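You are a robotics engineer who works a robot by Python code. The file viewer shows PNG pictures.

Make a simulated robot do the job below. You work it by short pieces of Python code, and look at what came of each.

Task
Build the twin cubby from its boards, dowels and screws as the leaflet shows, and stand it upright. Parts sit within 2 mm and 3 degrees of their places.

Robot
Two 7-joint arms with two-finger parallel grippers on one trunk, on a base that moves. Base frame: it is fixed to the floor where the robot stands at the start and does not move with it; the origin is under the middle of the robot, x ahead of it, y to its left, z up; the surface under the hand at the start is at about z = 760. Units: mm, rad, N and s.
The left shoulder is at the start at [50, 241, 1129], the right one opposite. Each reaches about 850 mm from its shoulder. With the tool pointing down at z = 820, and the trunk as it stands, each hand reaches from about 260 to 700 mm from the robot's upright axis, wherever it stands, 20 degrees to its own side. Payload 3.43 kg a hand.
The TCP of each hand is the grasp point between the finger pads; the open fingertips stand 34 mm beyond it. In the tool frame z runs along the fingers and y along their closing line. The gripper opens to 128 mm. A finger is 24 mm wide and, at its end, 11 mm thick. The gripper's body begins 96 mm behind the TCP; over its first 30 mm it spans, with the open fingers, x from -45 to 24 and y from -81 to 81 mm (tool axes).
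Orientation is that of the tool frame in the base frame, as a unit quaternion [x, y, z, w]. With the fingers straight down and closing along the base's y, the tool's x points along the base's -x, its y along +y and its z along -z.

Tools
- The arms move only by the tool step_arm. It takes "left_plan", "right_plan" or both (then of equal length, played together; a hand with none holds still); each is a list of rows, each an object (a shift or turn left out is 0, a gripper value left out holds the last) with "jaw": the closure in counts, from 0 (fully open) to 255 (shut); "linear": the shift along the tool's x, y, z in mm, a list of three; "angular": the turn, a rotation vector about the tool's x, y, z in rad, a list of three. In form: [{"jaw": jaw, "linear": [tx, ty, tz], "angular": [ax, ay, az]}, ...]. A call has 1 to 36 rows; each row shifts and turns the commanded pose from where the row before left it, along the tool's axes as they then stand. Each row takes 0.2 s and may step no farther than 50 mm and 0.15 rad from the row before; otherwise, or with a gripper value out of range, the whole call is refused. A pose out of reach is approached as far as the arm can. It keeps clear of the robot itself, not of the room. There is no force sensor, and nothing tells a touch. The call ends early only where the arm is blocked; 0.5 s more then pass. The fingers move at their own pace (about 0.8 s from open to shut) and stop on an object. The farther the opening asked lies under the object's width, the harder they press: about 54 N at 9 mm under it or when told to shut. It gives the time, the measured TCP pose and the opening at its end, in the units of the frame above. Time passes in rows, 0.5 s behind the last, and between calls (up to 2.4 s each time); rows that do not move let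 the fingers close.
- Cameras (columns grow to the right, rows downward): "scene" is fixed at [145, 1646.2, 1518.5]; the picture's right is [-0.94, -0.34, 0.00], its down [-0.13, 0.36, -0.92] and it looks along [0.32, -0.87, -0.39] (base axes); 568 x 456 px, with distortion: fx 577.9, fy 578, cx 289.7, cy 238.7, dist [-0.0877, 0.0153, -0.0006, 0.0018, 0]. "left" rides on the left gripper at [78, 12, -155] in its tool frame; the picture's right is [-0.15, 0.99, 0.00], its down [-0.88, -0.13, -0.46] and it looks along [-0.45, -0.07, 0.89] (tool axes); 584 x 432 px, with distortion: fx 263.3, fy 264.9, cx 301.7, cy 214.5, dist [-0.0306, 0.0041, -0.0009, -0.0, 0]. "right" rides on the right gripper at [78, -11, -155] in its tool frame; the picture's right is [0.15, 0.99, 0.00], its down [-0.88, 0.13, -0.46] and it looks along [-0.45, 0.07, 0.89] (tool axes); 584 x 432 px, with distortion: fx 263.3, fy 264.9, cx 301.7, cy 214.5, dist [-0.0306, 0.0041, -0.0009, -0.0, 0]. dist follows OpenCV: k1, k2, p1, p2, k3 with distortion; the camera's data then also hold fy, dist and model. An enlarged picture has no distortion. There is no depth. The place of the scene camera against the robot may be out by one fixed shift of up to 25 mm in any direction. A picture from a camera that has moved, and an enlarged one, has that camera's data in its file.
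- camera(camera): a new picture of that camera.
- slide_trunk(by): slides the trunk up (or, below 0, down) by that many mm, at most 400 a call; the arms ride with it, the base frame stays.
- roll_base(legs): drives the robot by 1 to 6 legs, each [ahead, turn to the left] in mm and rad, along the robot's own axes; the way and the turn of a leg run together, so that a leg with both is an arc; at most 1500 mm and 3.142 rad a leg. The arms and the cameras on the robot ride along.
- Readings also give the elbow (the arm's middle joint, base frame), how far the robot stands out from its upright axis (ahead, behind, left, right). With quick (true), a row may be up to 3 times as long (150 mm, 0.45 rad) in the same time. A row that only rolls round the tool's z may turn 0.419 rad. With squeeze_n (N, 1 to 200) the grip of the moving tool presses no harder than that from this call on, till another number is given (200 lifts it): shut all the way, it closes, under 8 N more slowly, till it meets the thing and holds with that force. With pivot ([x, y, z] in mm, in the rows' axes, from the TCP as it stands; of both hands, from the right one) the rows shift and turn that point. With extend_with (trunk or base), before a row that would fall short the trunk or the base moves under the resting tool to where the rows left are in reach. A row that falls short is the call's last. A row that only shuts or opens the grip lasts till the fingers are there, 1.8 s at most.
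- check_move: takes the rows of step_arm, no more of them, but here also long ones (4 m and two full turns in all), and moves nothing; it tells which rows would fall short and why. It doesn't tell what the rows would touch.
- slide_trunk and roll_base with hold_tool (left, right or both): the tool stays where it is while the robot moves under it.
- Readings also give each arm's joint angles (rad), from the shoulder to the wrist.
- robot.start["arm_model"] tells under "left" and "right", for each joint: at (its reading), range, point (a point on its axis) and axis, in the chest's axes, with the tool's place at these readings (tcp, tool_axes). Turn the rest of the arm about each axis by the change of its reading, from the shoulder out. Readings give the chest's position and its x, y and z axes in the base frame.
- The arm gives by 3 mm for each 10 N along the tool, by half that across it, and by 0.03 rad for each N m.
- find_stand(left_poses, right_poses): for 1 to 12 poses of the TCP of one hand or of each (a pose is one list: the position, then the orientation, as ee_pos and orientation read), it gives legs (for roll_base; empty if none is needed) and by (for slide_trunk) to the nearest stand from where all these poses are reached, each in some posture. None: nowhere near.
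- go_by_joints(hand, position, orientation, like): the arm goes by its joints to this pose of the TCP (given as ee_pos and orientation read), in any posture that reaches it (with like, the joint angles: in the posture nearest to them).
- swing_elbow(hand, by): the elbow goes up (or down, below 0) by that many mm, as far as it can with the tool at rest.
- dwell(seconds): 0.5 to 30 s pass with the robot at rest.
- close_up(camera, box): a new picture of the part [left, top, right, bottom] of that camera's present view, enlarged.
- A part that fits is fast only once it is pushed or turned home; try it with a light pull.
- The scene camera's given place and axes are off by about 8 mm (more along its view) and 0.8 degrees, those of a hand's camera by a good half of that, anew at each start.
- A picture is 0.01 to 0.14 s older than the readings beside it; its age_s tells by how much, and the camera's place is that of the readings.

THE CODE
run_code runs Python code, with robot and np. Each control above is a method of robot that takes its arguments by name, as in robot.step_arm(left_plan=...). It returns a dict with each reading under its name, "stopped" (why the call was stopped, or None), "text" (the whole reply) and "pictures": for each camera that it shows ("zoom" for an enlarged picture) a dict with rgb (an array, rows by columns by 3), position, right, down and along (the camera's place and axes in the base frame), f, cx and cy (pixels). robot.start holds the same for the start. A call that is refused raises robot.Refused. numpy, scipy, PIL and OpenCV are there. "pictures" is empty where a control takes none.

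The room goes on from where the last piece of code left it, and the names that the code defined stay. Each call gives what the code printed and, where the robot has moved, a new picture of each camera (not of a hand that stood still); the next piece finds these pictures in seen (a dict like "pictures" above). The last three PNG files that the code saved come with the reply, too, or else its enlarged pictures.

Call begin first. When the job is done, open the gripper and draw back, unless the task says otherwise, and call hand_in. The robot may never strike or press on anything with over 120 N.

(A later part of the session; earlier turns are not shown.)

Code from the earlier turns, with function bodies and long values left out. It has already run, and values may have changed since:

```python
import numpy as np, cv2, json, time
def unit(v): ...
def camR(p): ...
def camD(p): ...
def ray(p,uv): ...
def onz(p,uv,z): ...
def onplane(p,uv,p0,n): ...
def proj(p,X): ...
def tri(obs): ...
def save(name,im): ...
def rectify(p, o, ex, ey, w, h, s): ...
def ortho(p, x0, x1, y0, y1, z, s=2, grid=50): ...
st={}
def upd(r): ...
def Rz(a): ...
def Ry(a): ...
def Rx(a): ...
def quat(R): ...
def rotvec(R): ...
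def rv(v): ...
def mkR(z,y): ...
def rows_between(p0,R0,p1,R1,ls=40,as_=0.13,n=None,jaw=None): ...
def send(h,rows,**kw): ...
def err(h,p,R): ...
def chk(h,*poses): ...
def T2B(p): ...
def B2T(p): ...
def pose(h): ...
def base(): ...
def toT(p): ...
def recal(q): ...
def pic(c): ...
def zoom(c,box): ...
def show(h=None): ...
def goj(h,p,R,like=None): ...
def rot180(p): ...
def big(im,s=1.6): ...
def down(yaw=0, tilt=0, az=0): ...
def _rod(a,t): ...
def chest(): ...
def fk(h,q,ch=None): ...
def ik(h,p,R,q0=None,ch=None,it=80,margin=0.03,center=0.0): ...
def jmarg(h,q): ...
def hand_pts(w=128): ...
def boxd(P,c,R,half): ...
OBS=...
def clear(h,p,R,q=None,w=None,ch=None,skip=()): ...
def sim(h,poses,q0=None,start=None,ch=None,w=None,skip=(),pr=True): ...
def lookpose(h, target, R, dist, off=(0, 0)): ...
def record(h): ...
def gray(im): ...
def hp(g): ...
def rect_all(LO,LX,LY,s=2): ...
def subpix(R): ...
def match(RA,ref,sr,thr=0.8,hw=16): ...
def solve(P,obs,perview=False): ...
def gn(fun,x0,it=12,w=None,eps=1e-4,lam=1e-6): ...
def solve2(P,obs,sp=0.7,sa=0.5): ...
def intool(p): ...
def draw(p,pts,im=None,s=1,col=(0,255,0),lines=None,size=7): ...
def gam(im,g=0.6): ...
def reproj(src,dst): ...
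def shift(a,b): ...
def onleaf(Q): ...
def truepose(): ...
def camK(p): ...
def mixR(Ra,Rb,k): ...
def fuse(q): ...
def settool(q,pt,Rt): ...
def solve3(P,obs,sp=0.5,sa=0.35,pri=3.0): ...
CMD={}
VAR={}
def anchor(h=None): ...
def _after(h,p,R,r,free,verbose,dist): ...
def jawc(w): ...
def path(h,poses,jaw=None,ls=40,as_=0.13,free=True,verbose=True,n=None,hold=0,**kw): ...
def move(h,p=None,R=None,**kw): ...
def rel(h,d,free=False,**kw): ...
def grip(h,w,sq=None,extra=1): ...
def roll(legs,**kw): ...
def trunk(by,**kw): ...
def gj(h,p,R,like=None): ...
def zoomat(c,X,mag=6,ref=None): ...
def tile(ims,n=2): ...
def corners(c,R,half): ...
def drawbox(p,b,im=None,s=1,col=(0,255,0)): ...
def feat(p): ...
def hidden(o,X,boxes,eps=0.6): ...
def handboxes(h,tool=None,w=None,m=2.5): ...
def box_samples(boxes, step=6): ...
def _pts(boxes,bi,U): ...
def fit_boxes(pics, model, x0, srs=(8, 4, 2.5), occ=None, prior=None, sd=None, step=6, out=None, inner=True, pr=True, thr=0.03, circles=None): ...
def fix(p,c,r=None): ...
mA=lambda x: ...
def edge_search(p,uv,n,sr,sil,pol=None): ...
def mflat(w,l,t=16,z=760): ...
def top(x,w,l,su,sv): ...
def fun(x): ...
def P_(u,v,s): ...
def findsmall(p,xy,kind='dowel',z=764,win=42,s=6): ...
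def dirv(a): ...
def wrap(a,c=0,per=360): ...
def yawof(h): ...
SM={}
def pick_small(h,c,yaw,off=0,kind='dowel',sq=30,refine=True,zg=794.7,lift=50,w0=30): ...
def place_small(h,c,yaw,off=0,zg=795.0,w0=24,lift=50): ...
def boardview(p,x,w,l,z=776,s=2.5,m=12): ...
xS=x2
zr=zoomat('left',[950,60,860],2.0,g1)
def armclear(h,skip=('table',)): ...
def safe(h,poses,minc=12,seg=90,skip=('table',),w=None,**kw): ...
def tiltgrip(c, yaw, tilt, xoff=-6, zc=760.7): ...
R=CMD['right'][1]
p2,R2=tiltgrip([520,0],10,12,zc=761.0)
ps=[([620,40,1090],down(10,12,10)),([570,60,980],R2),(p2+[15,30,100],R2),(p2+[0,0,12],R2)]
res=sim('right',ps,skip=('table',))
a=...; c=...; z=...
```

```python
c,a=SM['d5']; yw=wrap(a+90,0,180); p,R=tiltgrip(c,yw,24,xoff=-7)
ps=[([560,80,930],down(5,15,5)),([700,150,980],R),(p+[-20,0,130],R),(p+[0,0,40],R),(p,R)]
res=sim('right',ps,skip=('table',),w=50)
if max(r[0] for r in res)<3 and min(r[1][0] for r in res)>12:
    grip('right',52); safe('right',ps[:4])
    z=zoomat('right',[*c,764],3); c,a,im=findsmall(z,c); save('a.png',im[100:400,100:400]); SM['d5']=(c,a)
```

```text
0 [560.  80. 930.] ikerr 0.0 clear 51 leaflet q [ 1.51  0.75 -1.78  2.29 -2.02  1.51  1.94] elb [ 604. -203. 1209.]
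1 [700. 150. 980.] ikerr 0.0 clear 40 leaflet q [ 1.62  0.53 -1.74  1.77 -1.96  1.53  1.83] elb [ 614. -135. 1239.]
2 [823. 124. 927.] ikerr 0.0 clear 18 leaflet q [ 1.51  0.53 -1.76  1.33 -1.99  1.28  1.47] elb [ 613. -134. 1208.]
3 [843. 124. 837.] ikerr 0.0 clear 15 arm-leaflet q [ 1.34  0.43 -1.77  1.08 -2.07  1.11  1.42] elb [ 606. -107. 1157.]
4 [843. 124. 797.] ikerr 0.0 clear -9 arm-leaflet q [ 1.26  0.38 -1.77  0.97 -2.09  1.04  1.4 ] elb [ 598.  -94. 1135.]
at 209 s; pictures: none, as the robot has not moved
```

```python
Rk=down(-8,15,-8)
ps=[([560,70,930],down(5,15,5)),([620,60,1095],Rk),([800,-10,1100],Rk),([870,-10,1020],Rk)]
res=sim('right',ps,skip=('table',),w=42)
grip('right',42); safe('right',ps)
f=pic('right'); k1=zoomat('right',[936,-12,870],3,f)
safe('right',[([905,-30,975],down(-8,20,-8))]); f=pic('right'); k2=zoomat('right',[936,-12,870],2.5,f)
zsr=zoom('scene',[240,165,305,225])
bx=([935,-12,883],Rz(-8),[37.5,11,11])
save('a.png',tile([drawbox(k1,bx),drawbox(k2,bx),drawbox(zsr,bx)[:436],drawbox(zr,bx)]))
```

```text
0 [560.  70. 930.] ikerr 0.0 clear 52 leaflet q [ 1.5   0.79 -1.78  2.32 -2.03  1.5   1.93] elb [ 600. -214. 1208.]
1 [ 620.   60. 1095.] ikerr 0.0 clear 63 leaflet q [ 1.88  0.83 -1.59  2.12 -1.53  1.71  1.84] elb [ 588. -230. 1296.]
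2 [ 800.  -10. 1100.] ikerr 0.0 clear 42 leaflet q [ 1.84  0.91 -1.64  1.55 -1.65  1.62  1.19] elb [ 581. -253. 1281.]
3 [ 870.  -10. 1020.] ikerr 0.0 clear 52 drivers q [ 1.67  0.8  -1.67  1.23 -1.72  1.43  1.02] elb [ 599. -217. 1248.]
right grip 42.2
right [ 869.06  -10.67 1020.3 ] clear (np.float64(53.31517499836479), 'drivers') elbow [ 598. -217. 1256.] q [1.731, 0.794, -1.758, 1.237, -1.665, 1.401, 1.026]
right [905.44 -31.12 975.7 ] clear (np.float64(42.453126578789515), 'drivers') elbow [ 607. -218. 1234.] q [1.641, 0.798, -1.782, 1.164, -1.758, 1.241, 0.997]
at 219 s; pictures: scene, right, a.png
```

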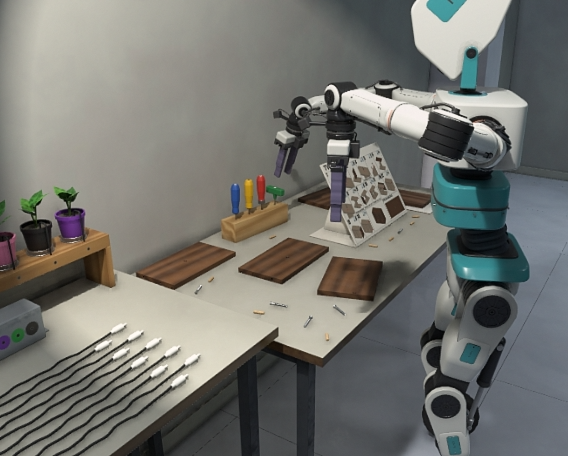

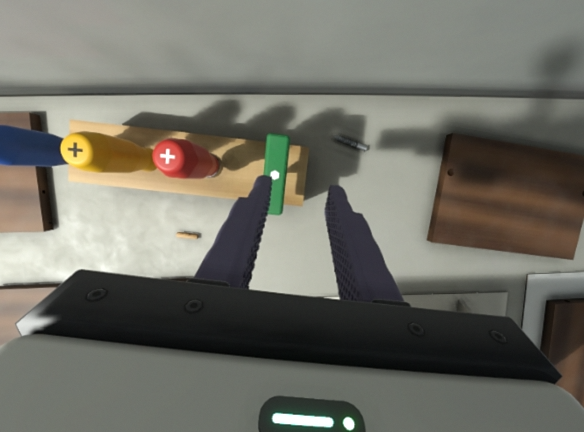

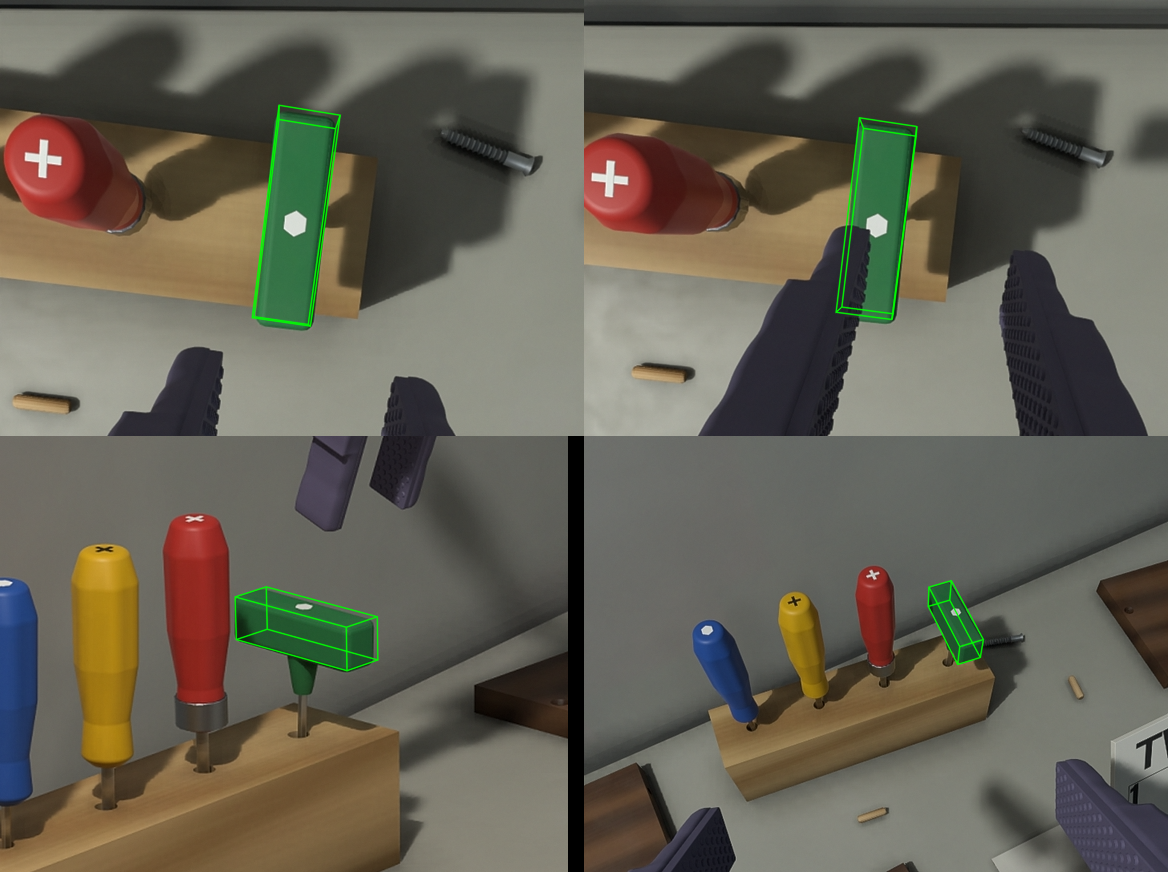

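```python
KEY0=dict(c=np.array([932.5,-12,883]),yaw=-7)
Rk=down(-7,15,-7); pk=KEY0['c']-Rk[:,2]*22
safe('right',[(pk-Rk[:,2]*50,Rk)],skip=('table','tkey'),minc=5)
move('right',pk,Rk,ls=12); print(armclear('right',('table','tkey')))
grip('right',0,40,3)
KEY0['grip']=(pose('right'),base().copy(),list(st['right_joint angles']),st['chest position'][2])
rel('right',[-1,0,25],ls=8)
z1=zoom('scene',[240,150,315,225])
rel('right',[-4,0,65],ls=10)
z2=zoom('scene',[240,150,315,225])
save('a.png',tile([z1['rgb'],z2['rgb']]))
```

```text
right [913.64  -9.84 953.5 ] clear (np.float64(19.17750133146435), 'drivers') elbow [ 612. -175. 1218.] q [1.58, 0.654, -1.752, 0.913, -1.658, 1.264, 0.855]
right at [926.92 -12.13 905.2 ] err [-0.07  0.82 -0.95] [ 0.3  -0.01  0.25] w 42.2 t 221.4
(np.float64(15.36690025094154), 'drivers')
right grip 21.2
right at [927.01 -12.1  930.1 ] err [-1.15  0.63 -0.65] [0.12 0.1  0.18] w 21.2 t 224.4
right at [922.64 -11.15 993.7 ] err [-0.78 -0.32  0.75] [0.12 0.1  0.18] w 21.2 t 226.1
at 226 s; pictures: scene, right, a.png
```

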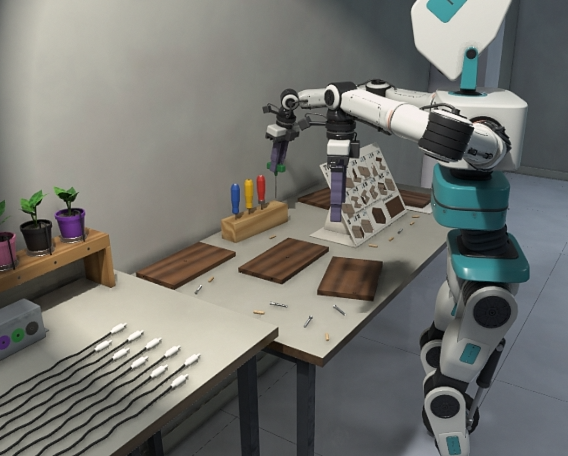

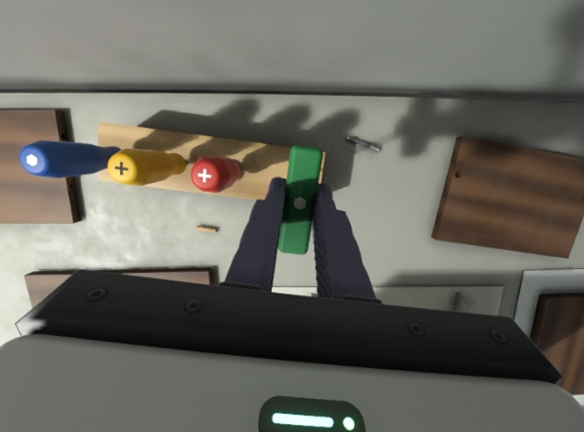

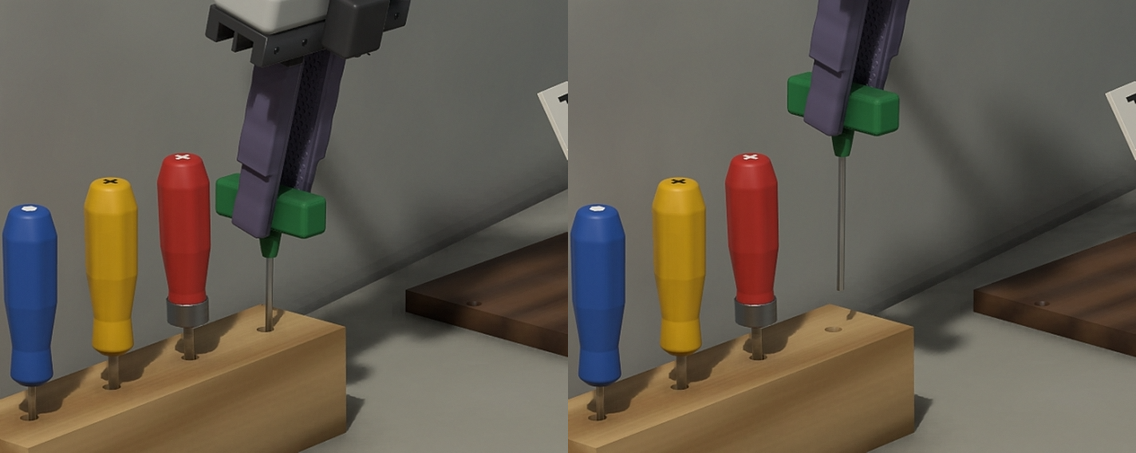

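```python
Rk=CMD['right'][1]
ps=[([840,0,1050],Rk),([800,130,1050],Rk),([620,150,1050],Rk)]
res=sim('right',ps,skip=('table','tkey'))
OBS.pop('tkey')
safe('right',ps)
roll([[-170,0]])
show()
```

```text
0 [ 840.    0. 1050.] ikerr 0.0 clear 41 drivers q [ 1.78  0.83 -1.71  1.38 -1.67  1.49  1.1 ] elb [ 594. -229. 1264.]
1 [ 800.  130. 1050.] ikerr 0.0 clear 85 leaflet q [ 1.76  0.52 -1.7   1.29 -1.66  1.52  1.32] elb [ 611. -134. 1271.]
2 [ 620.  150. 1050.] ikerr 0.0 clear 80 leaflet q [ 1.86  0.53 -1.72  1.91 -1.58  1.58  1.92] elb [ 605. -139. 1298.]
right [ 618.4   148.44 1050.8 ] clear (np.float64(113.65695595020586), 'leaflet') elbow [ 604. -139. 1298.] q [1.852, 0.532, -1.712, 1.916, -1.587, 1.587, 1.925]
base [ 3.22  1.54 25.07] None
left p [ 222.45  438.22 1099.8 ] z [0.003, -0.001, -1.0] y [0.426, -0.905, 0.002] w 128.2 q [2.192, 1.143, -1.918, 2.026, -1.251, 1.663, 0.859] elb [ -60.  542. 1302.]
right p [ 465.41   79.   1049.8 ] z [0.258, -0.033, -0.965] y [-0.122, -0.993, 0.001] w 21.1 q [1.85, 0.532, -1.712, 1.916, -1.59, 1.585, 1.923] elb [ 454. -209. 1297.]
base [ 3.22  1.54 25.07] chest z 1223.7 out [504.0, 280.0, 583.0, 441.0]
at 235 s; pictures: scene, right, left
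```

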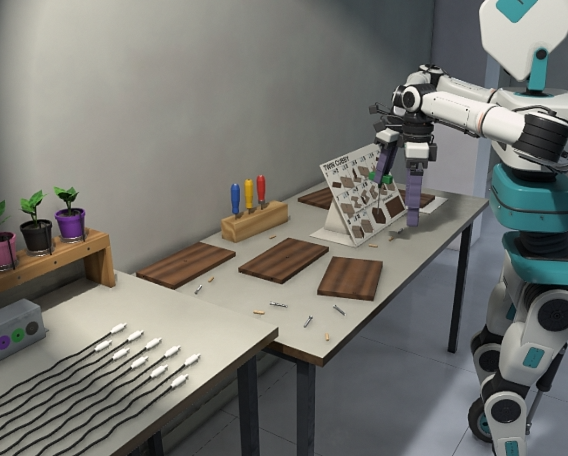

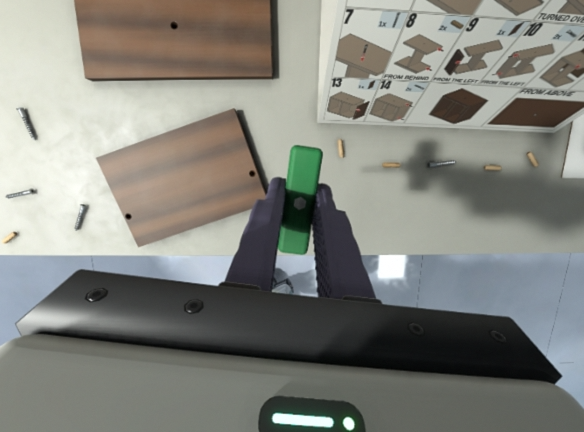

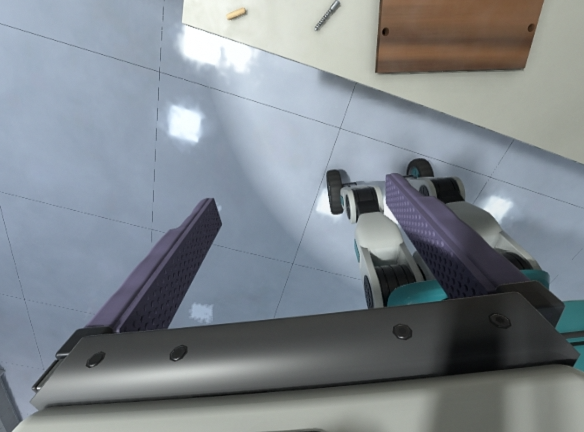

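```python
move('right',Rz(25)@[400,-300,1150],down(17,15,17),verbose=False)
roll([[0,-base()[2]]]); trunk(1129-st['chest position'][2])
def push(h,xs,side,half,yaw0,z=799,gap=6,ls=12,as_=0.06,lift=45,w=128,lat=0,tilt=0,back=6):
    # xs: board poses (u,v,yaw), first = present; side: azimuth of the pushed edge's outward normal in board axes
    def tp(x,g,dz=0):
        n=dirv(x[2]+side); t=dirv(x[2]+side+90); yw=yaw0+x[2]-xs[0][2]
        return np.array([x[0],x[1],z+dz])+n*(half+12+g)+t*lat, down(yw)
    move(h,*tp(xs[0],gap,lift),jaw=jawc(w),verbose=False); move(h,*tp(xs[0],gap),ls=15,verbose=False)
    move(h,*tp(xs[0],0),ls=6,free=False,verbose=False)
    ok=path(h,[tp(x,0) for x in xs[1:]],ls=ls,as_=as_,free=False)
    path(h,[tp(xs[-1],back),tp(xs[-1],back,lift)],ls=20,verbose=False)
    return ok
move('left',[520,270,900],down(19),verbose=False)
push('left',[xS,[415,243,8],[372,238,0]],0,80,xS[2])
move('left',[380,240,960],down(0),verbose=False)
f=pic('left'); xS=fit_boxes([f],mflat(160,240),[372,238,0],srs=(8,4,2))
```

```text
base [ 2.45  0.11 -0.43] None
chest 1128.7 None
left at [464.81 239.63 799.6 ] err [-0.81 -1.63 -0.6 ] [ 0.06  0.47 -0.29] w 128.2 t 247.2
fit [373.82 240.24   0.15] n 157 inl 0.66 sd [0.14 0.38 0.11]
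at 250 s; pictures: scene, right, left
```

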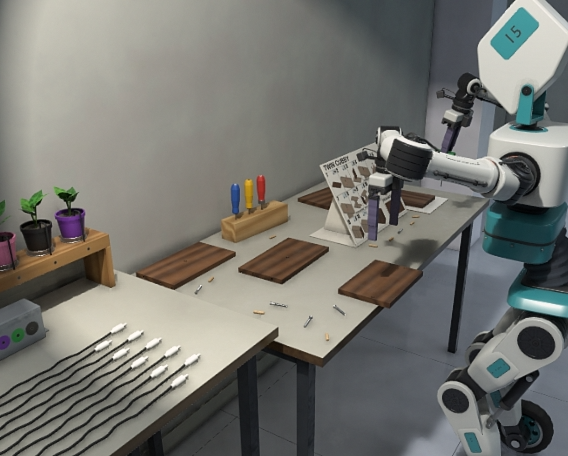

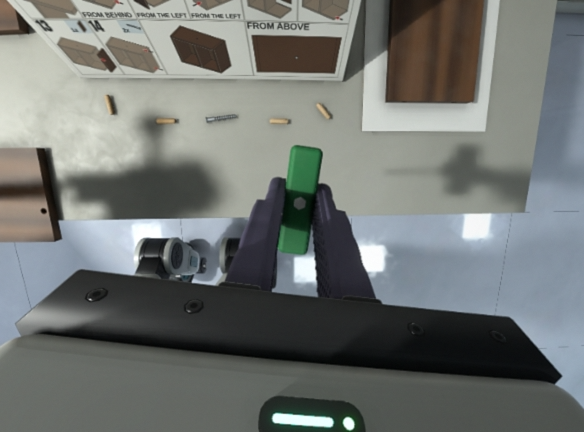

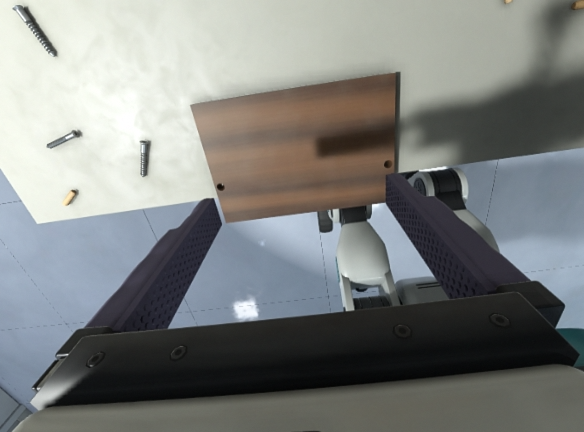

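```python
move('right',[330,-470,1080],down(-8,15,-8),verbose=False)
move('left',[375,370,880],down(-90),jaw=jawc(112),verbose=False)
push('left',[xS,[372,0,0]],90,120,-90,w=112,ls=18,lift=110)
f=pic('left'); xS=fit_boxes([f],mflat(160,240),[372,2,0],srs=(8,4,2))
if abs(xS[0]-372)<8 and abs(xS[2])<3:
    push('left',[xS,[374,-120,0],[376,-190,3],[372,-262,14]],90,120,-90,w=112,ls=15,as_=0.03,lift=110)
    f=pic('left'); xS=fit_boxes([f],mflat(160,240),[372,-260,14],srs=(12,8,4,2))
```

```text
left at [370.82 131.88 799.6 ] err [ 1.18  0.12 -0.6 ] [-0.16 -0.02 -0.07] w 111.7 t 260.8
fit [371.44  -0.36   0.01] n 68 inl 0.99 sd [0.29 0.25 0.23]
left at [ 338.59 -134.02  798.1 ] err [1.47 0.1  0.9 ] [-0.18  0.37  0.34] w 111.7 t 270.5
fit [ 374.58 -261.72   13.76] n 68 inl 0.68 sd [0.3  0.3  0.23]
at 272 s; pictures: scene, right, left
```

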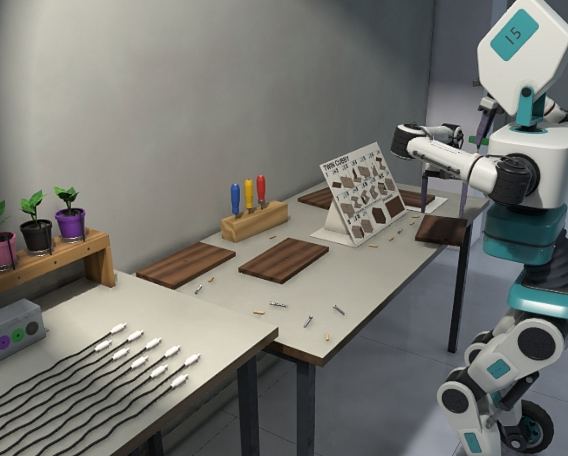

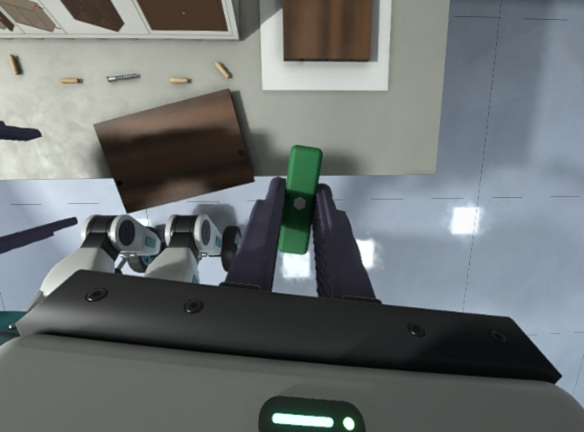

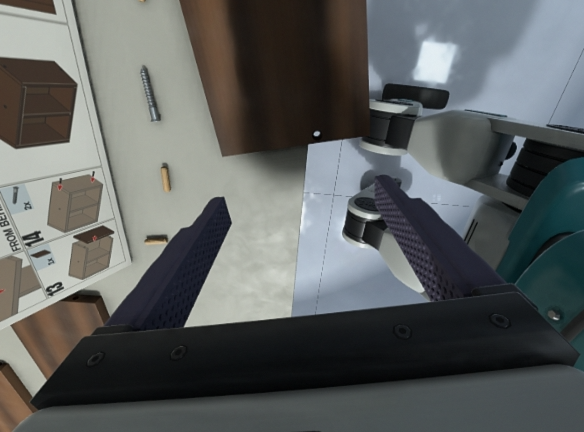

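```python
lib11 = r'''
def fit_circle(p,c,n,r,sr=1.5,pol=1,arc=None,it=3,free_r=True):
    # circle in the plane through c with normal n; pol=+1: darker inside
    c=np.array(c,float); n=unit(n); a=unit(np.cross(n,[1,0,0] if abs(n[0])<0.9 else [0,1,0])); b=np.cross(n,a)
    th=np.linspace(0,2*np.pi,48,endpoint=False); D=np.cos(th)[:,None]*a+np.sin(th)[:,None]*b
    for k in range(it):
        X=c+r*D; uv=proj(p,X); t=proj(p,X+0.1*np.cross(n,D))-uv; t/=np.linalg.norm(t,axis=1,keepdims=True); nn=np.c_[t[:,1],-t[:,0]]
        nn*=np.sign((nn*(uv-proj(p,c))).sum(1))[:,None]; sc=p['f']/np.linalg.norm(c-p['position'])
        d,q=edge_search(p,uv,nn,max(1.5,sr*sc/(1.5**k)),None,pol); ok=(q>0.02)&~hidden(p['position'],X,p.get('occ',[]))
        if arc is not None: ok&=arc(D)
        M=onplane(p,uv+nn*d[:,None],c,n)[ok]-c; M=np.c_[M@a,M@b]; r0=r
        x,res,_=gn(lambda x:np.r_[np.linalg.norm(M-x[:2],axis=1)-x[2],(x[2]-r0)*(0.01 if free_r else 100)],[0,0,r],w=lambda e:np.r_[1/(1+(e[:-1]/max(0.12,1.5*np.median(abs(e[:-1]))))**2)**2,1])
        c=c+x[0]*a+x[1]*b; r=x[2]
    return c,r,(abs(res[:-1])<0.3).sum()/48
def ring(c,n,r,k=24):
    n=unit(n); a=unit(np.cross(n,[1,0,0] if abs(n[0])<0.9 else [0,1,0])); b=np.cross(n,a); th=np.linspace(0,2*np.pi,k,endpoint=False)
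    return np.array(c,float)+r*(np.cos(th)[:,None]*a+np.sin(th)[:,None]*b)
def drawring(p,c,n,r,im=None,col=(0,255,0),s=1): return draw(p,ring(c,n,r),im,s,col,[(i,(i+1)%24) for i in range(24)])
def drawcyl(p,a,b,r,im=None,col=(0,255,0),s=1):
    a=np.array(a,float); b=np.array(b,float); n=unit(np.cross(b-a,a-p['position']))
    im=draw(p,[a+n*r,b+n*r,a-n*r,b-n*r],im,s,col,[(0,1),(2,3)]); return drawring(p,b,b-a,r,im,col,s)
def bl(x,loc,z): return np.array([x[0],x[1],z])+Rz(x[2])@np.array([loc[0],loc[1],0.])
'''
open('/workdir/lib11.py','w').write(lib11)
exec(lib11)
f=pic('left'); hk=bl(xS,(-25,112),776); z=zoomat('left',hk,6,f)
im=ortho(z,hk[0]-20,hk[0]+20,hk[1]-25,hk[1]+25,776,10,10)
print('edge',onz(f,[[305,150],[297,260]],760),hk)
move('left',[340,90,900],down(-90,55,-90),jaw=jawc(128),verbose=False)
Rk=down(0,15,0)
move('right',[330,-300,1050],Rk,verbose=False); move('right',[hk[0]-8,hk[1],950],Rk)
f=pic('left'); pr,Rr=pose('right'); z=zoomat('left',[hk[0],hk[1],840],1.8,f)
print(Rr)
save('a.png',tile([gam(im),gam(z['rgb'],0.8)]))
```

```text
edge [[ 333.09 -138.    760.  ]
 [ 328.21   17.32  760.  ]] [ 323.66 -158.88  776.  ]

right at [ 320.86 -196.43  977.5 ] err [ -5.2   37.55 -27.5 ] [ 0.24 -0.26 -0.02] w 21.1 t 278.0
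[[ 0.97  0.    0.25]
 [ 0.   -1.   -0.  ]
 [ 0.25  0.   -0.97]]
at 278 s; pictures: scene, right, left, a.png
```

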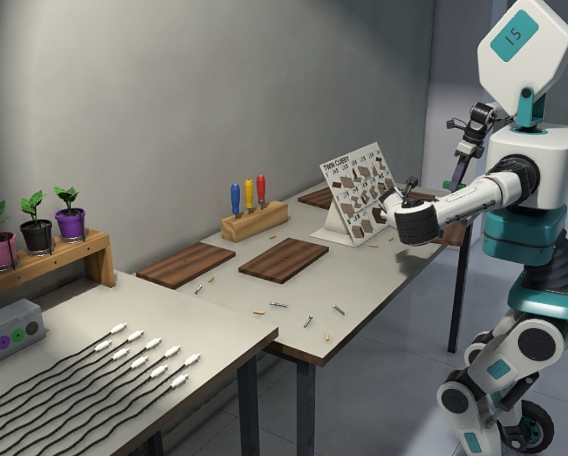

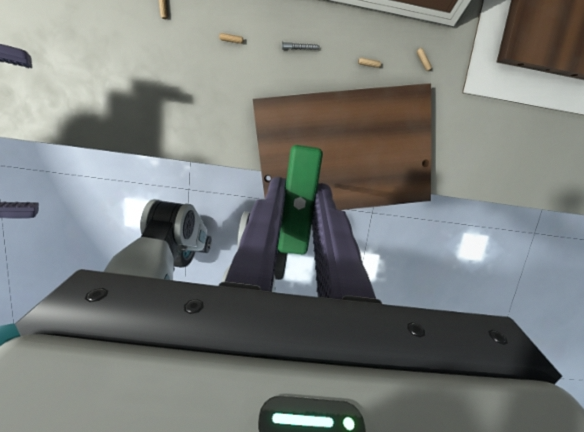

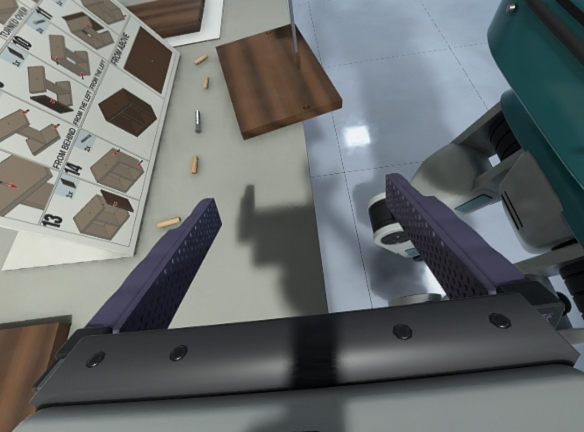

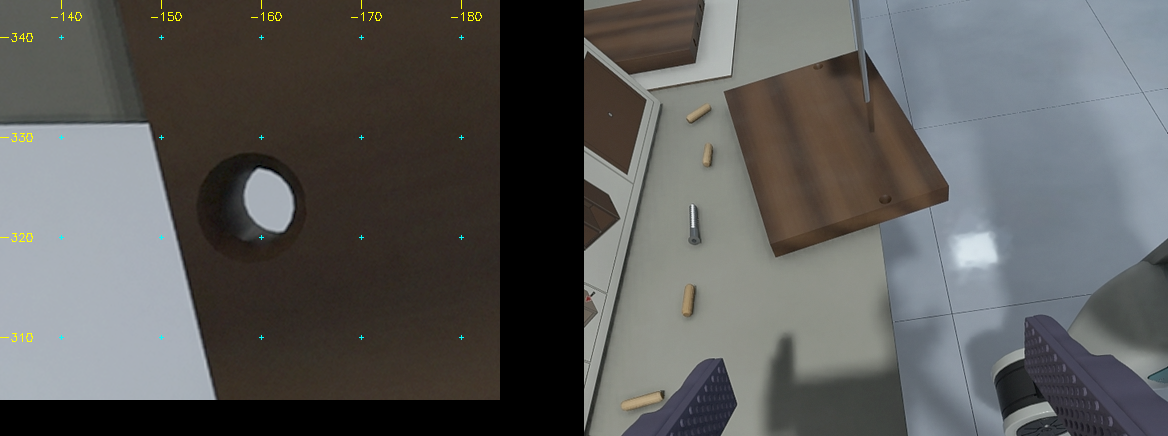

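```python
lib12 = r'''
def _after(h,p,R,r,free,verbose,dist):
    e,a=err(h,p,R)
    notes=[l for l in r['text'].split('\n') if ('short' in l or 'reach' in l or 'block' in l)]
    bad=bool(r.get('stopped')) or any('short' in l for l in notes)
    if notes: print(notes)
    if bad: anchor(h)
    elif free:
        if np.linalg.norm(e)>4 or np.linalg.norm(a)>1.5: anchor(h)
        else:
            V=VAR[h]+(0.002*dist)**2+0.02; k=V/(V+0.6)
            pm,Rm=pose(h); CMD[h]=(p-k*e,mixR(R,Rm,k)); VAR[h]=V*(1-k)
    else: CMD[h]=(p,R)
    if verbose or bad or np.linalg.norm(e)>4 or np.linalg.norm(a)>1.5: print(h,'at',pose(h)[0],'err',e,a,'w',st[h+'_gripper_width'],'t',st['time_s'])
    if bad and STRICT[0]: raise RuntimeError('move stopped or short')
    return not bad
STRICT=[True]
'''
open('/workdir/lib12.py','w').write(lib12)
exec(lib12)
hk=np.array([323,-159.,776])
roll([[-100,0]])
move('right',[hk[0]-8,hk[1],955],Rk)
move('left',[330,70,850],down(-90,70,-90),verbose=False)
f=pic('left'); pr,Rr=pose('right'); za=zoomat('left',[hk[0],hk[1],850],1.7,f)
move('left',[400,60,850],down(-105,70,-105),verbose=False)
f=pic('left'); zb=zoomat('left',[hk[0],hk[1],850],1.7,f)
save('a.png',tile([gam(za['rgb'],0.8),gam(zb['rgb'],0.8)]))
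```

```text
base [-99.98   0.32  -0.25] None
right at [ 313.61 -159.48  955.3 ] err [ 1.39  0.48 -0.3 ] [-0.27  0.13 -0.09] w 21.1 t 281.5
at 285 s; pictures: scene, right, left, a.png
```

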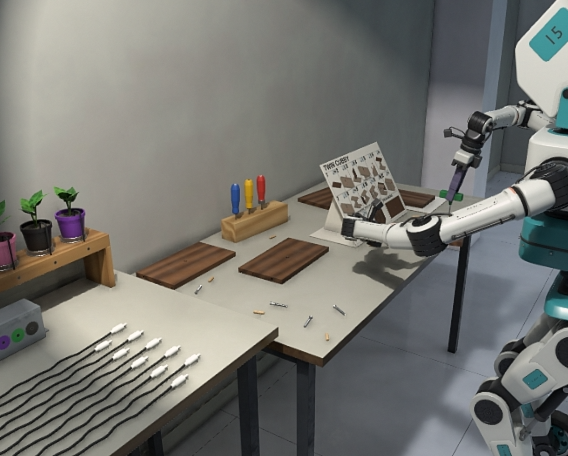

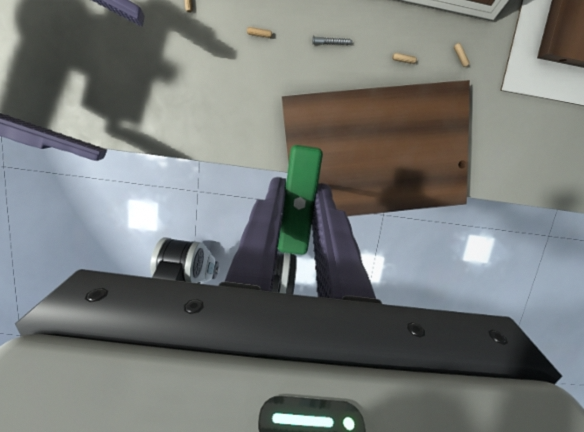

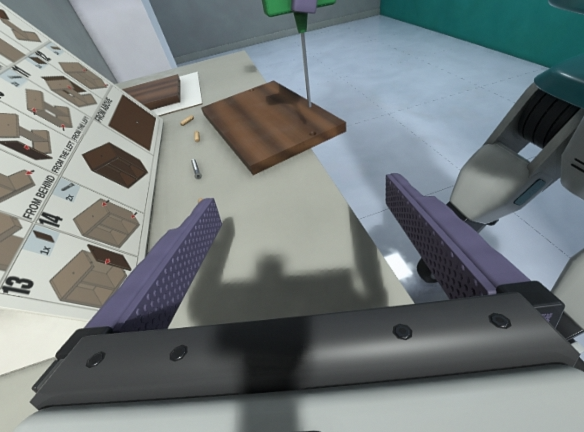

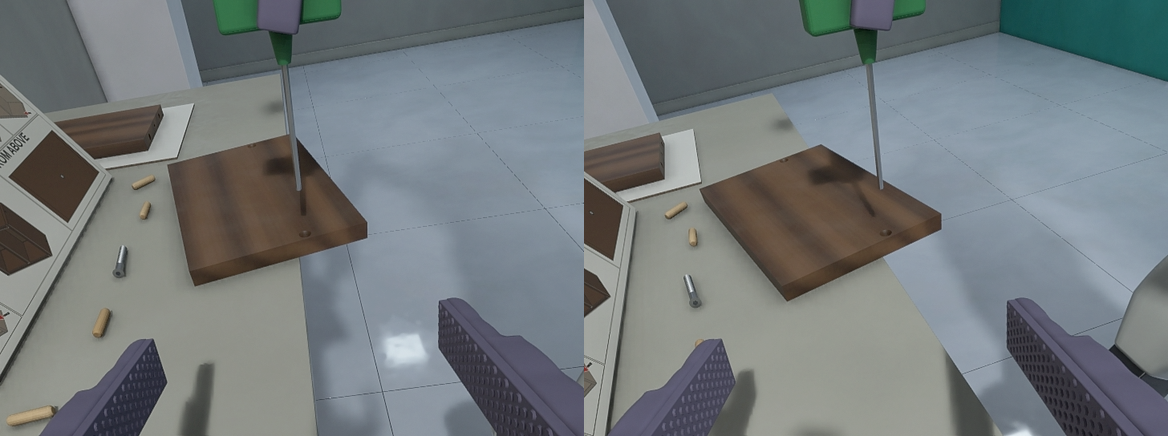

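```python
pr,Rr=pic('right')['tool']
tip=np.mean([onplane(za,(299,190),pr,Rr[:,1]),onplane(zb,(297,188),pr,Rr[:,1])],0); top=np.mean([onplane(za,(284.5,64),pr,Rr[:,1]),onplane(zb,(286,63),pr,Rr[:,1])],0)
print(tip,top,tri([(za,(299,190)),(zb,(297,188))]),unit(tip-top),'in tool',Rr.T@(tip-pr))
print('hole',onz(za,(305.5,233),776),onz(zb,(301.5,232),776))
tipl=Rr.T@(tip-pr); axl=Rr.T@unit(tip-top)
def alignR(a,b):
    v=np.cross(a,b); s=np.linalg.norm(v); return np.eye(3) if s<1e-9 else rv(v/s*np.arctan2(s,a@b))
Rv=alignR(Rr@axl,np.array([0,0,-1.]))@Rr
move('right',hk+[0,0,5]-Rv@tipl,Rv,ls=10)
z=zoomat('left',hk+[0,0,10],6); save('a.png',gam(drawring(z,hk,[0,0,1],5.4),0.8))
```

```text
[ 322.52 -158.64  816.61] [ 320.7  -158.97  902.91] (array([ 322.4 , -159.26,  816.31]), array([0.48, 0.48])) [ 0.02  0.   -1.  ] in tool [-28.68  -0.   135.68]
hole [ 321.75 -159.99  776.  ] [ 322.39 -160.76  776.  ]
right at [ 318.1  -159.68  920.7 ] err [ 0.06  0.67 -1.1 ] [-0.11 -0.06 -0.02] w 21.1 t 285.7
at 286 s; pictures: scene, right, a.png
```

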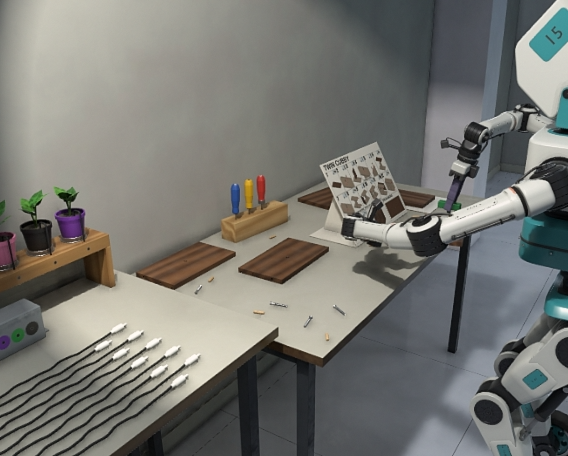

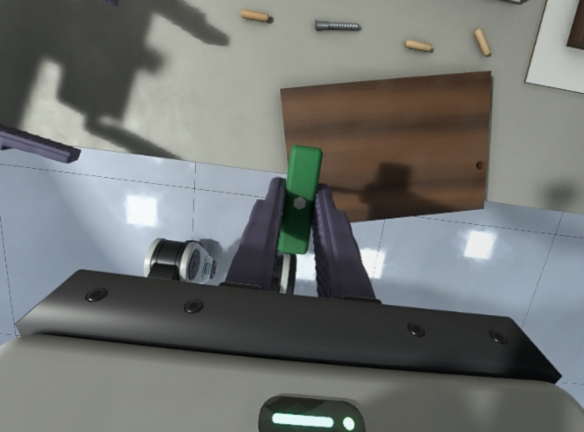

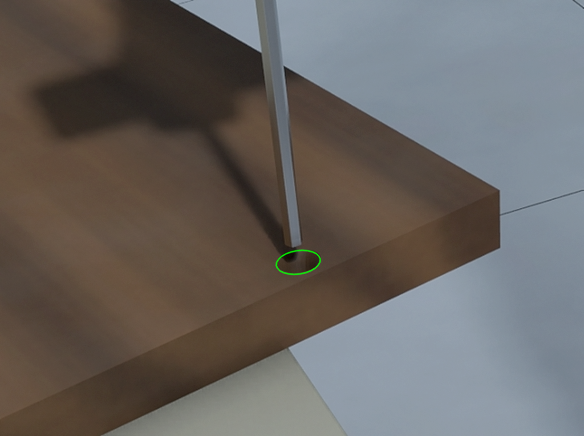

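```python
rel('right',[-1,-0.5,-14],ls=4); z1=zoomat('left',hk+[0,0,10],4)
e,a=err('right',*CMD['right'])
if abs(e[2])<2:
    rel('right',[0,0,-77],ls=10); z2=zoomat('left',hk+[0,0,10],4)
    save('a.png',tile([gam(z1['rgb'],0.8),gam(z2['rgb'],0.8)]))
```

```text
right at [ 318.22 -159.34  906.2 ] err [-1.08 -0.39 -0.23] [-0.09  0.08 -0.02] w 21.1 t 287.0
right at [ 316.96 -161.31  827.6 ] err [0.18 1.58 1.37] [-0.07 -0.04 -0.02] w 21.1 t 289.1
at 289 s; pictures: scene, right, a.png
```

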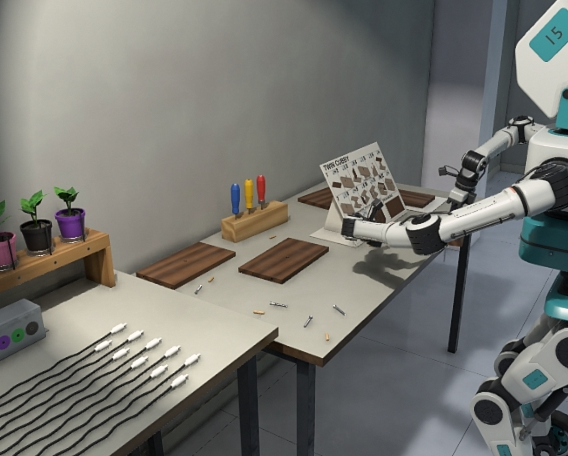

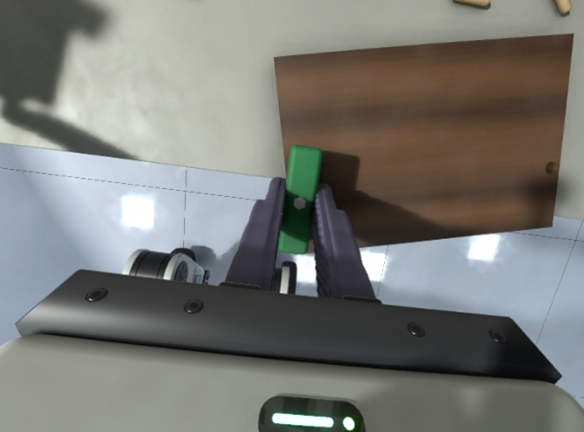

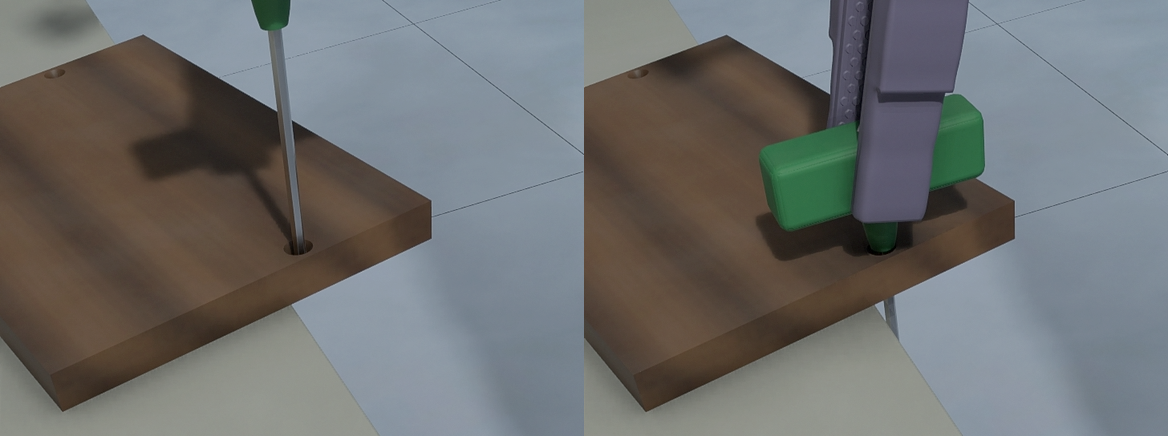

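```python
grip('right',60,extra=3); rel('right',[-10,0,110],free=True,ls=25)
z1=zoomat('left',hk+[0,0,10],4); z2=zoomat('left',[496.5,-156,765],12); z3=zoomat('left',hk+[0,0,-40],12)
print(z2['f']/np.linalg.norm(z2['position']-[496.5,-156,765]),z3['f']/np.linalg.norm(z3['position']-hk+[0,0,40]))
save('a.png',tile([gam(z1['rgb'],0.8),gam(z2['rgb'],0.8)]))
```

```text
right grip 59.9
right at [ 307.6 -160.6  939. ] err [-0.46  0.87 -0.03] [-0.07 -0.04 -0.02] w 59.9 t 292.2
7.683175817419785 7.38178357370293
at 292 s; pictures: scene, right, a.png
```

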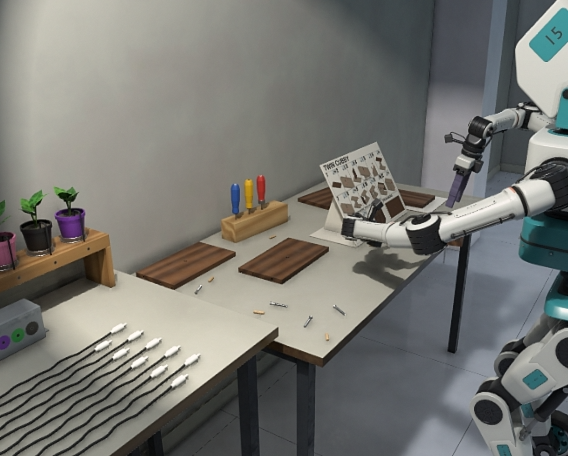

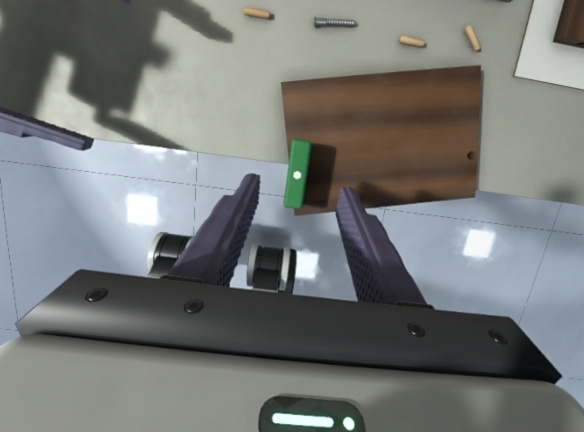

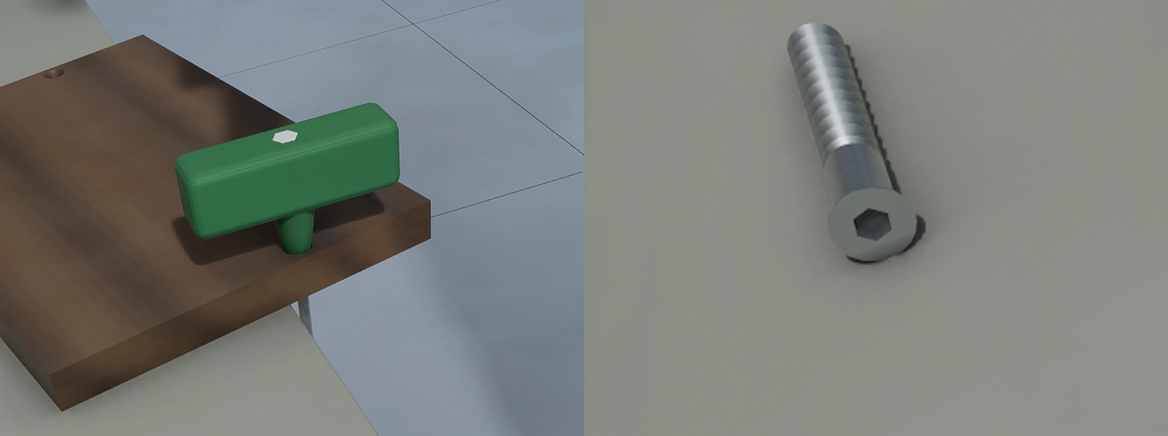

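```python
lib13 = r'''
def RB(p): b=base(); return np.array([b[0],b[1],0])+Rz(b[2])@np.array(p,float)
def tuck(h,z=1060,x=400,y=300):
    s=1 if h=='left' else -1; move(h,RB([x,s*y,z]),down(base()[2]),verbose=False)
def goto(u,v,hd,app=0):
    w=np.array([u,v])-app*dirv(hd)[:2]; b=base(); d=w-b[:2]; L=np.linalg.norm(d)
    if L>8:
        a=np.degrees(np.arctan2(d[1],d[0])); t1=wrap(a-b[2]); t2=wrap(a+180-b[2])
        if abs(t1)+abs(wrap(hd-a))<=abs(t2)+abs(wrap(hd-a-180)): roll([[0,t1]]); b=base(); roll([[(w-b[:2])@dirv(b[2])[:2],0]])
        else: roll([[0,t2]]); b=base(); roll([[(w-b[:2])@dirv(b[2])[:2],0]])
    roll([[0,wrap(hd-base()[2])]])
    if app: b=base(); roll([[(np.array([u,v])-b[:2])@dirv(b[2])[:2],0]])
'''
open('/workdir/lib13.py','w').write(lib13)
exec(lib13)
move('left',[360,150,930],down(-60,30,-70),verbose=False)
tuck('left'); tuck('right'); show()
goto(155,205,-25,230); show()
```

```text
left p [ 303.21  301.95 1059.7 ] z [0.004, -0.001, -1.0] y [-0.001, -1.0, 0.001] w 127.8 q [2.166, 1.066, -1.765, 1.88, -1.199, 1.792, 0.827] elb [  93.  502. 1220.]
right p [ 305.05 -297.16 1061.1 ] z [0.001, 0.006, -1.0] y [0.001, -1.0, -0.006] w 59.9 q [1.948, 1.063, -1.492, 1.871, -1.26, 1.897, 0.864] elb [ 108. -502. 1196.]
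base [-96.03   2.25   0.03] chest z 1131.0 out [503.0, 280.0, 569.0, 566.0]
base [-104.53    3.59  -98.  ] None
base [-56.22 300.73 -97.77] None
base [-57.25 302.33 -25.92] None
base [155.9  195.67 -26.32] None
left p [ 648.06  290.78 1059.1 ] z [0.002, -0.002, -1.0] y [-0.439, -0.898, 0.001] w 127.8 q [2.162, 1.066, -1.763, 1.881, -1.197, 1.792, 0.831] elb [ 548.  564. 1220.]
right p [ 384.98 -247.58 1060.2 ] z [0.0, 0.0, -1.0] y [-0.436, -0.9, 0.0] w 59.9 q [1.946, 1.063, -1.492, 1.874, -1.262, 1.897, 0.869] elb [ 120. -343. 1194.]
base [155.9  195.67 -26.32] chest z 1130.2 out [503.0, 280.0, 569.0, 566.0]
at 314 s; pictures: scene, right, left
```

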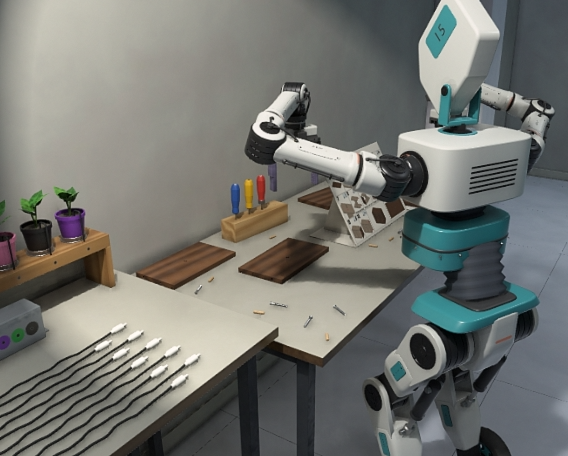

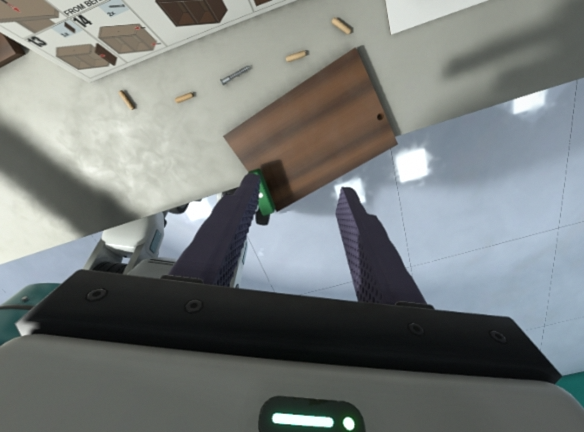

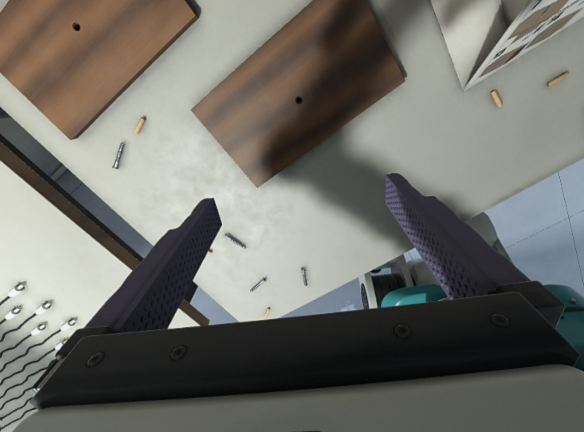

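```python
f=pic('left')
for n,xy,k in (('d6',(808,500),'dowel'),('s2',(795,571),'screw')):
    z=zoomat('left',[*xy,764],4,f); c,a,im=findsmall(z,xy,k); SM[n]=(c,a)
ps=[([780,500,900],down(-76)),([808,500,795],down(-76)),([808,500,850],down(-76)),([570,635,850],down(-90)),([570,635,795],down(-90)),([570,635,850],down(-90)),
    ([795,571,850],down(-69)),([795,571,795],down(-69)),([795,571,850],down(-69)),([495,605,850],down(-90)),([495,605,795],down(-90)),([495,520,850],down(-90)),([495,520,795],down(-90))]
_=sim('left',ps,w=40)
```

```text
dowel [809.8  499.08] ang 106.3 len 32.4 wid 8.2
screw [796.5  568.97] ang 114.0 len 53.8 wid 5.9
0 [780. 500. 900.] ikerr 0.0 clear 106 table q [ 1.56  1.39 -1.54  1.44 -1.58  1.59 -0.82] elb [ 508.  628. 1130.]
1 [808. 500. 795.] ikerr 0.0 clear 1 table q [ 1.3   1.26 -1.53  1.23 -1.57  1.34 -0.9 ] elb [ 534.  602. 1101.]
2 [808. 500. 850.] ikerr 0.0 clear 28 table q [ 1.37  1.3  -1.45  1.28 -1.6   1.49 -0.89] elb [ 529.  608. 1112.]
3 [570. 635. 850.] ikerr 0.0 clear 56 table q [ 0.95  2.18 -1.44  2.01 -1.41  1.07 -1.3 ] elb [ 309.  686. 1226.]
4 [570. 635. 795.] ikerr 0.0 clear 1 table q [ 0.82  2.08 -1.53  1.97 -1.45  0.87 -1.27] elb [ 344.  685. 1223.]
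5 [570. 635. 850.] ikerr 0.0 clear 28 table q [ 0.78  2.2  -1.37  2.01 -1.33  0.97 -1.33] elb [ 322.  676. 1251.]
6 [795. 571. 850.] ikerr 0.0 clear 56 table q [ 0.75  1.35 -0.67  1.23 -1.75  1.6  -0.94] elb [ 500.  630. 1082.]
7 [795. 571. 795.] ikerr 0.0 clear 1 table q [ 0.72  1.32 -0.8   1.18 -1.72  1.45 -0.95] elb [ 502.  626. 1071.]
8 [795. 571. 850.] ikerr 0.0 clear 28 table q [ 0.86  1.37 -0.83  1.23 -1.71  1.56 -0.94] elb [ 500.  631. 1091.]
9 [495. 605. 850.] ikerr 0.0 clear 56 table q [ 0.62  2.4  -1.44  2.29 -1.35  0.72 -1.27] elb [ 296.  645. 1308.]
10 [495. 605. 795.] ikerr 0.0 clear 1 table q [ 0.49  2.24 -1.51  2.24 -1.53  0.54 -1.11] elb [ 346.  656. 1287.]
11 [495. 520. 850.] ikerr 3.8 clear 19 table q [ 0.48  2.32 -1.2   2.48 -1.53  0.73 -0.83] elb [ 337.  643. 1309.]
12 [495. 520. 795.] ikerr 0.0 clear 1 table q [ 0.4   2.14 -1.29  2.44 -1.84  0.65 -0.59] elb [ 380.  657. 1272.]
at 314 s; pictures: 496_zoom.png, 497_zoom.png
```

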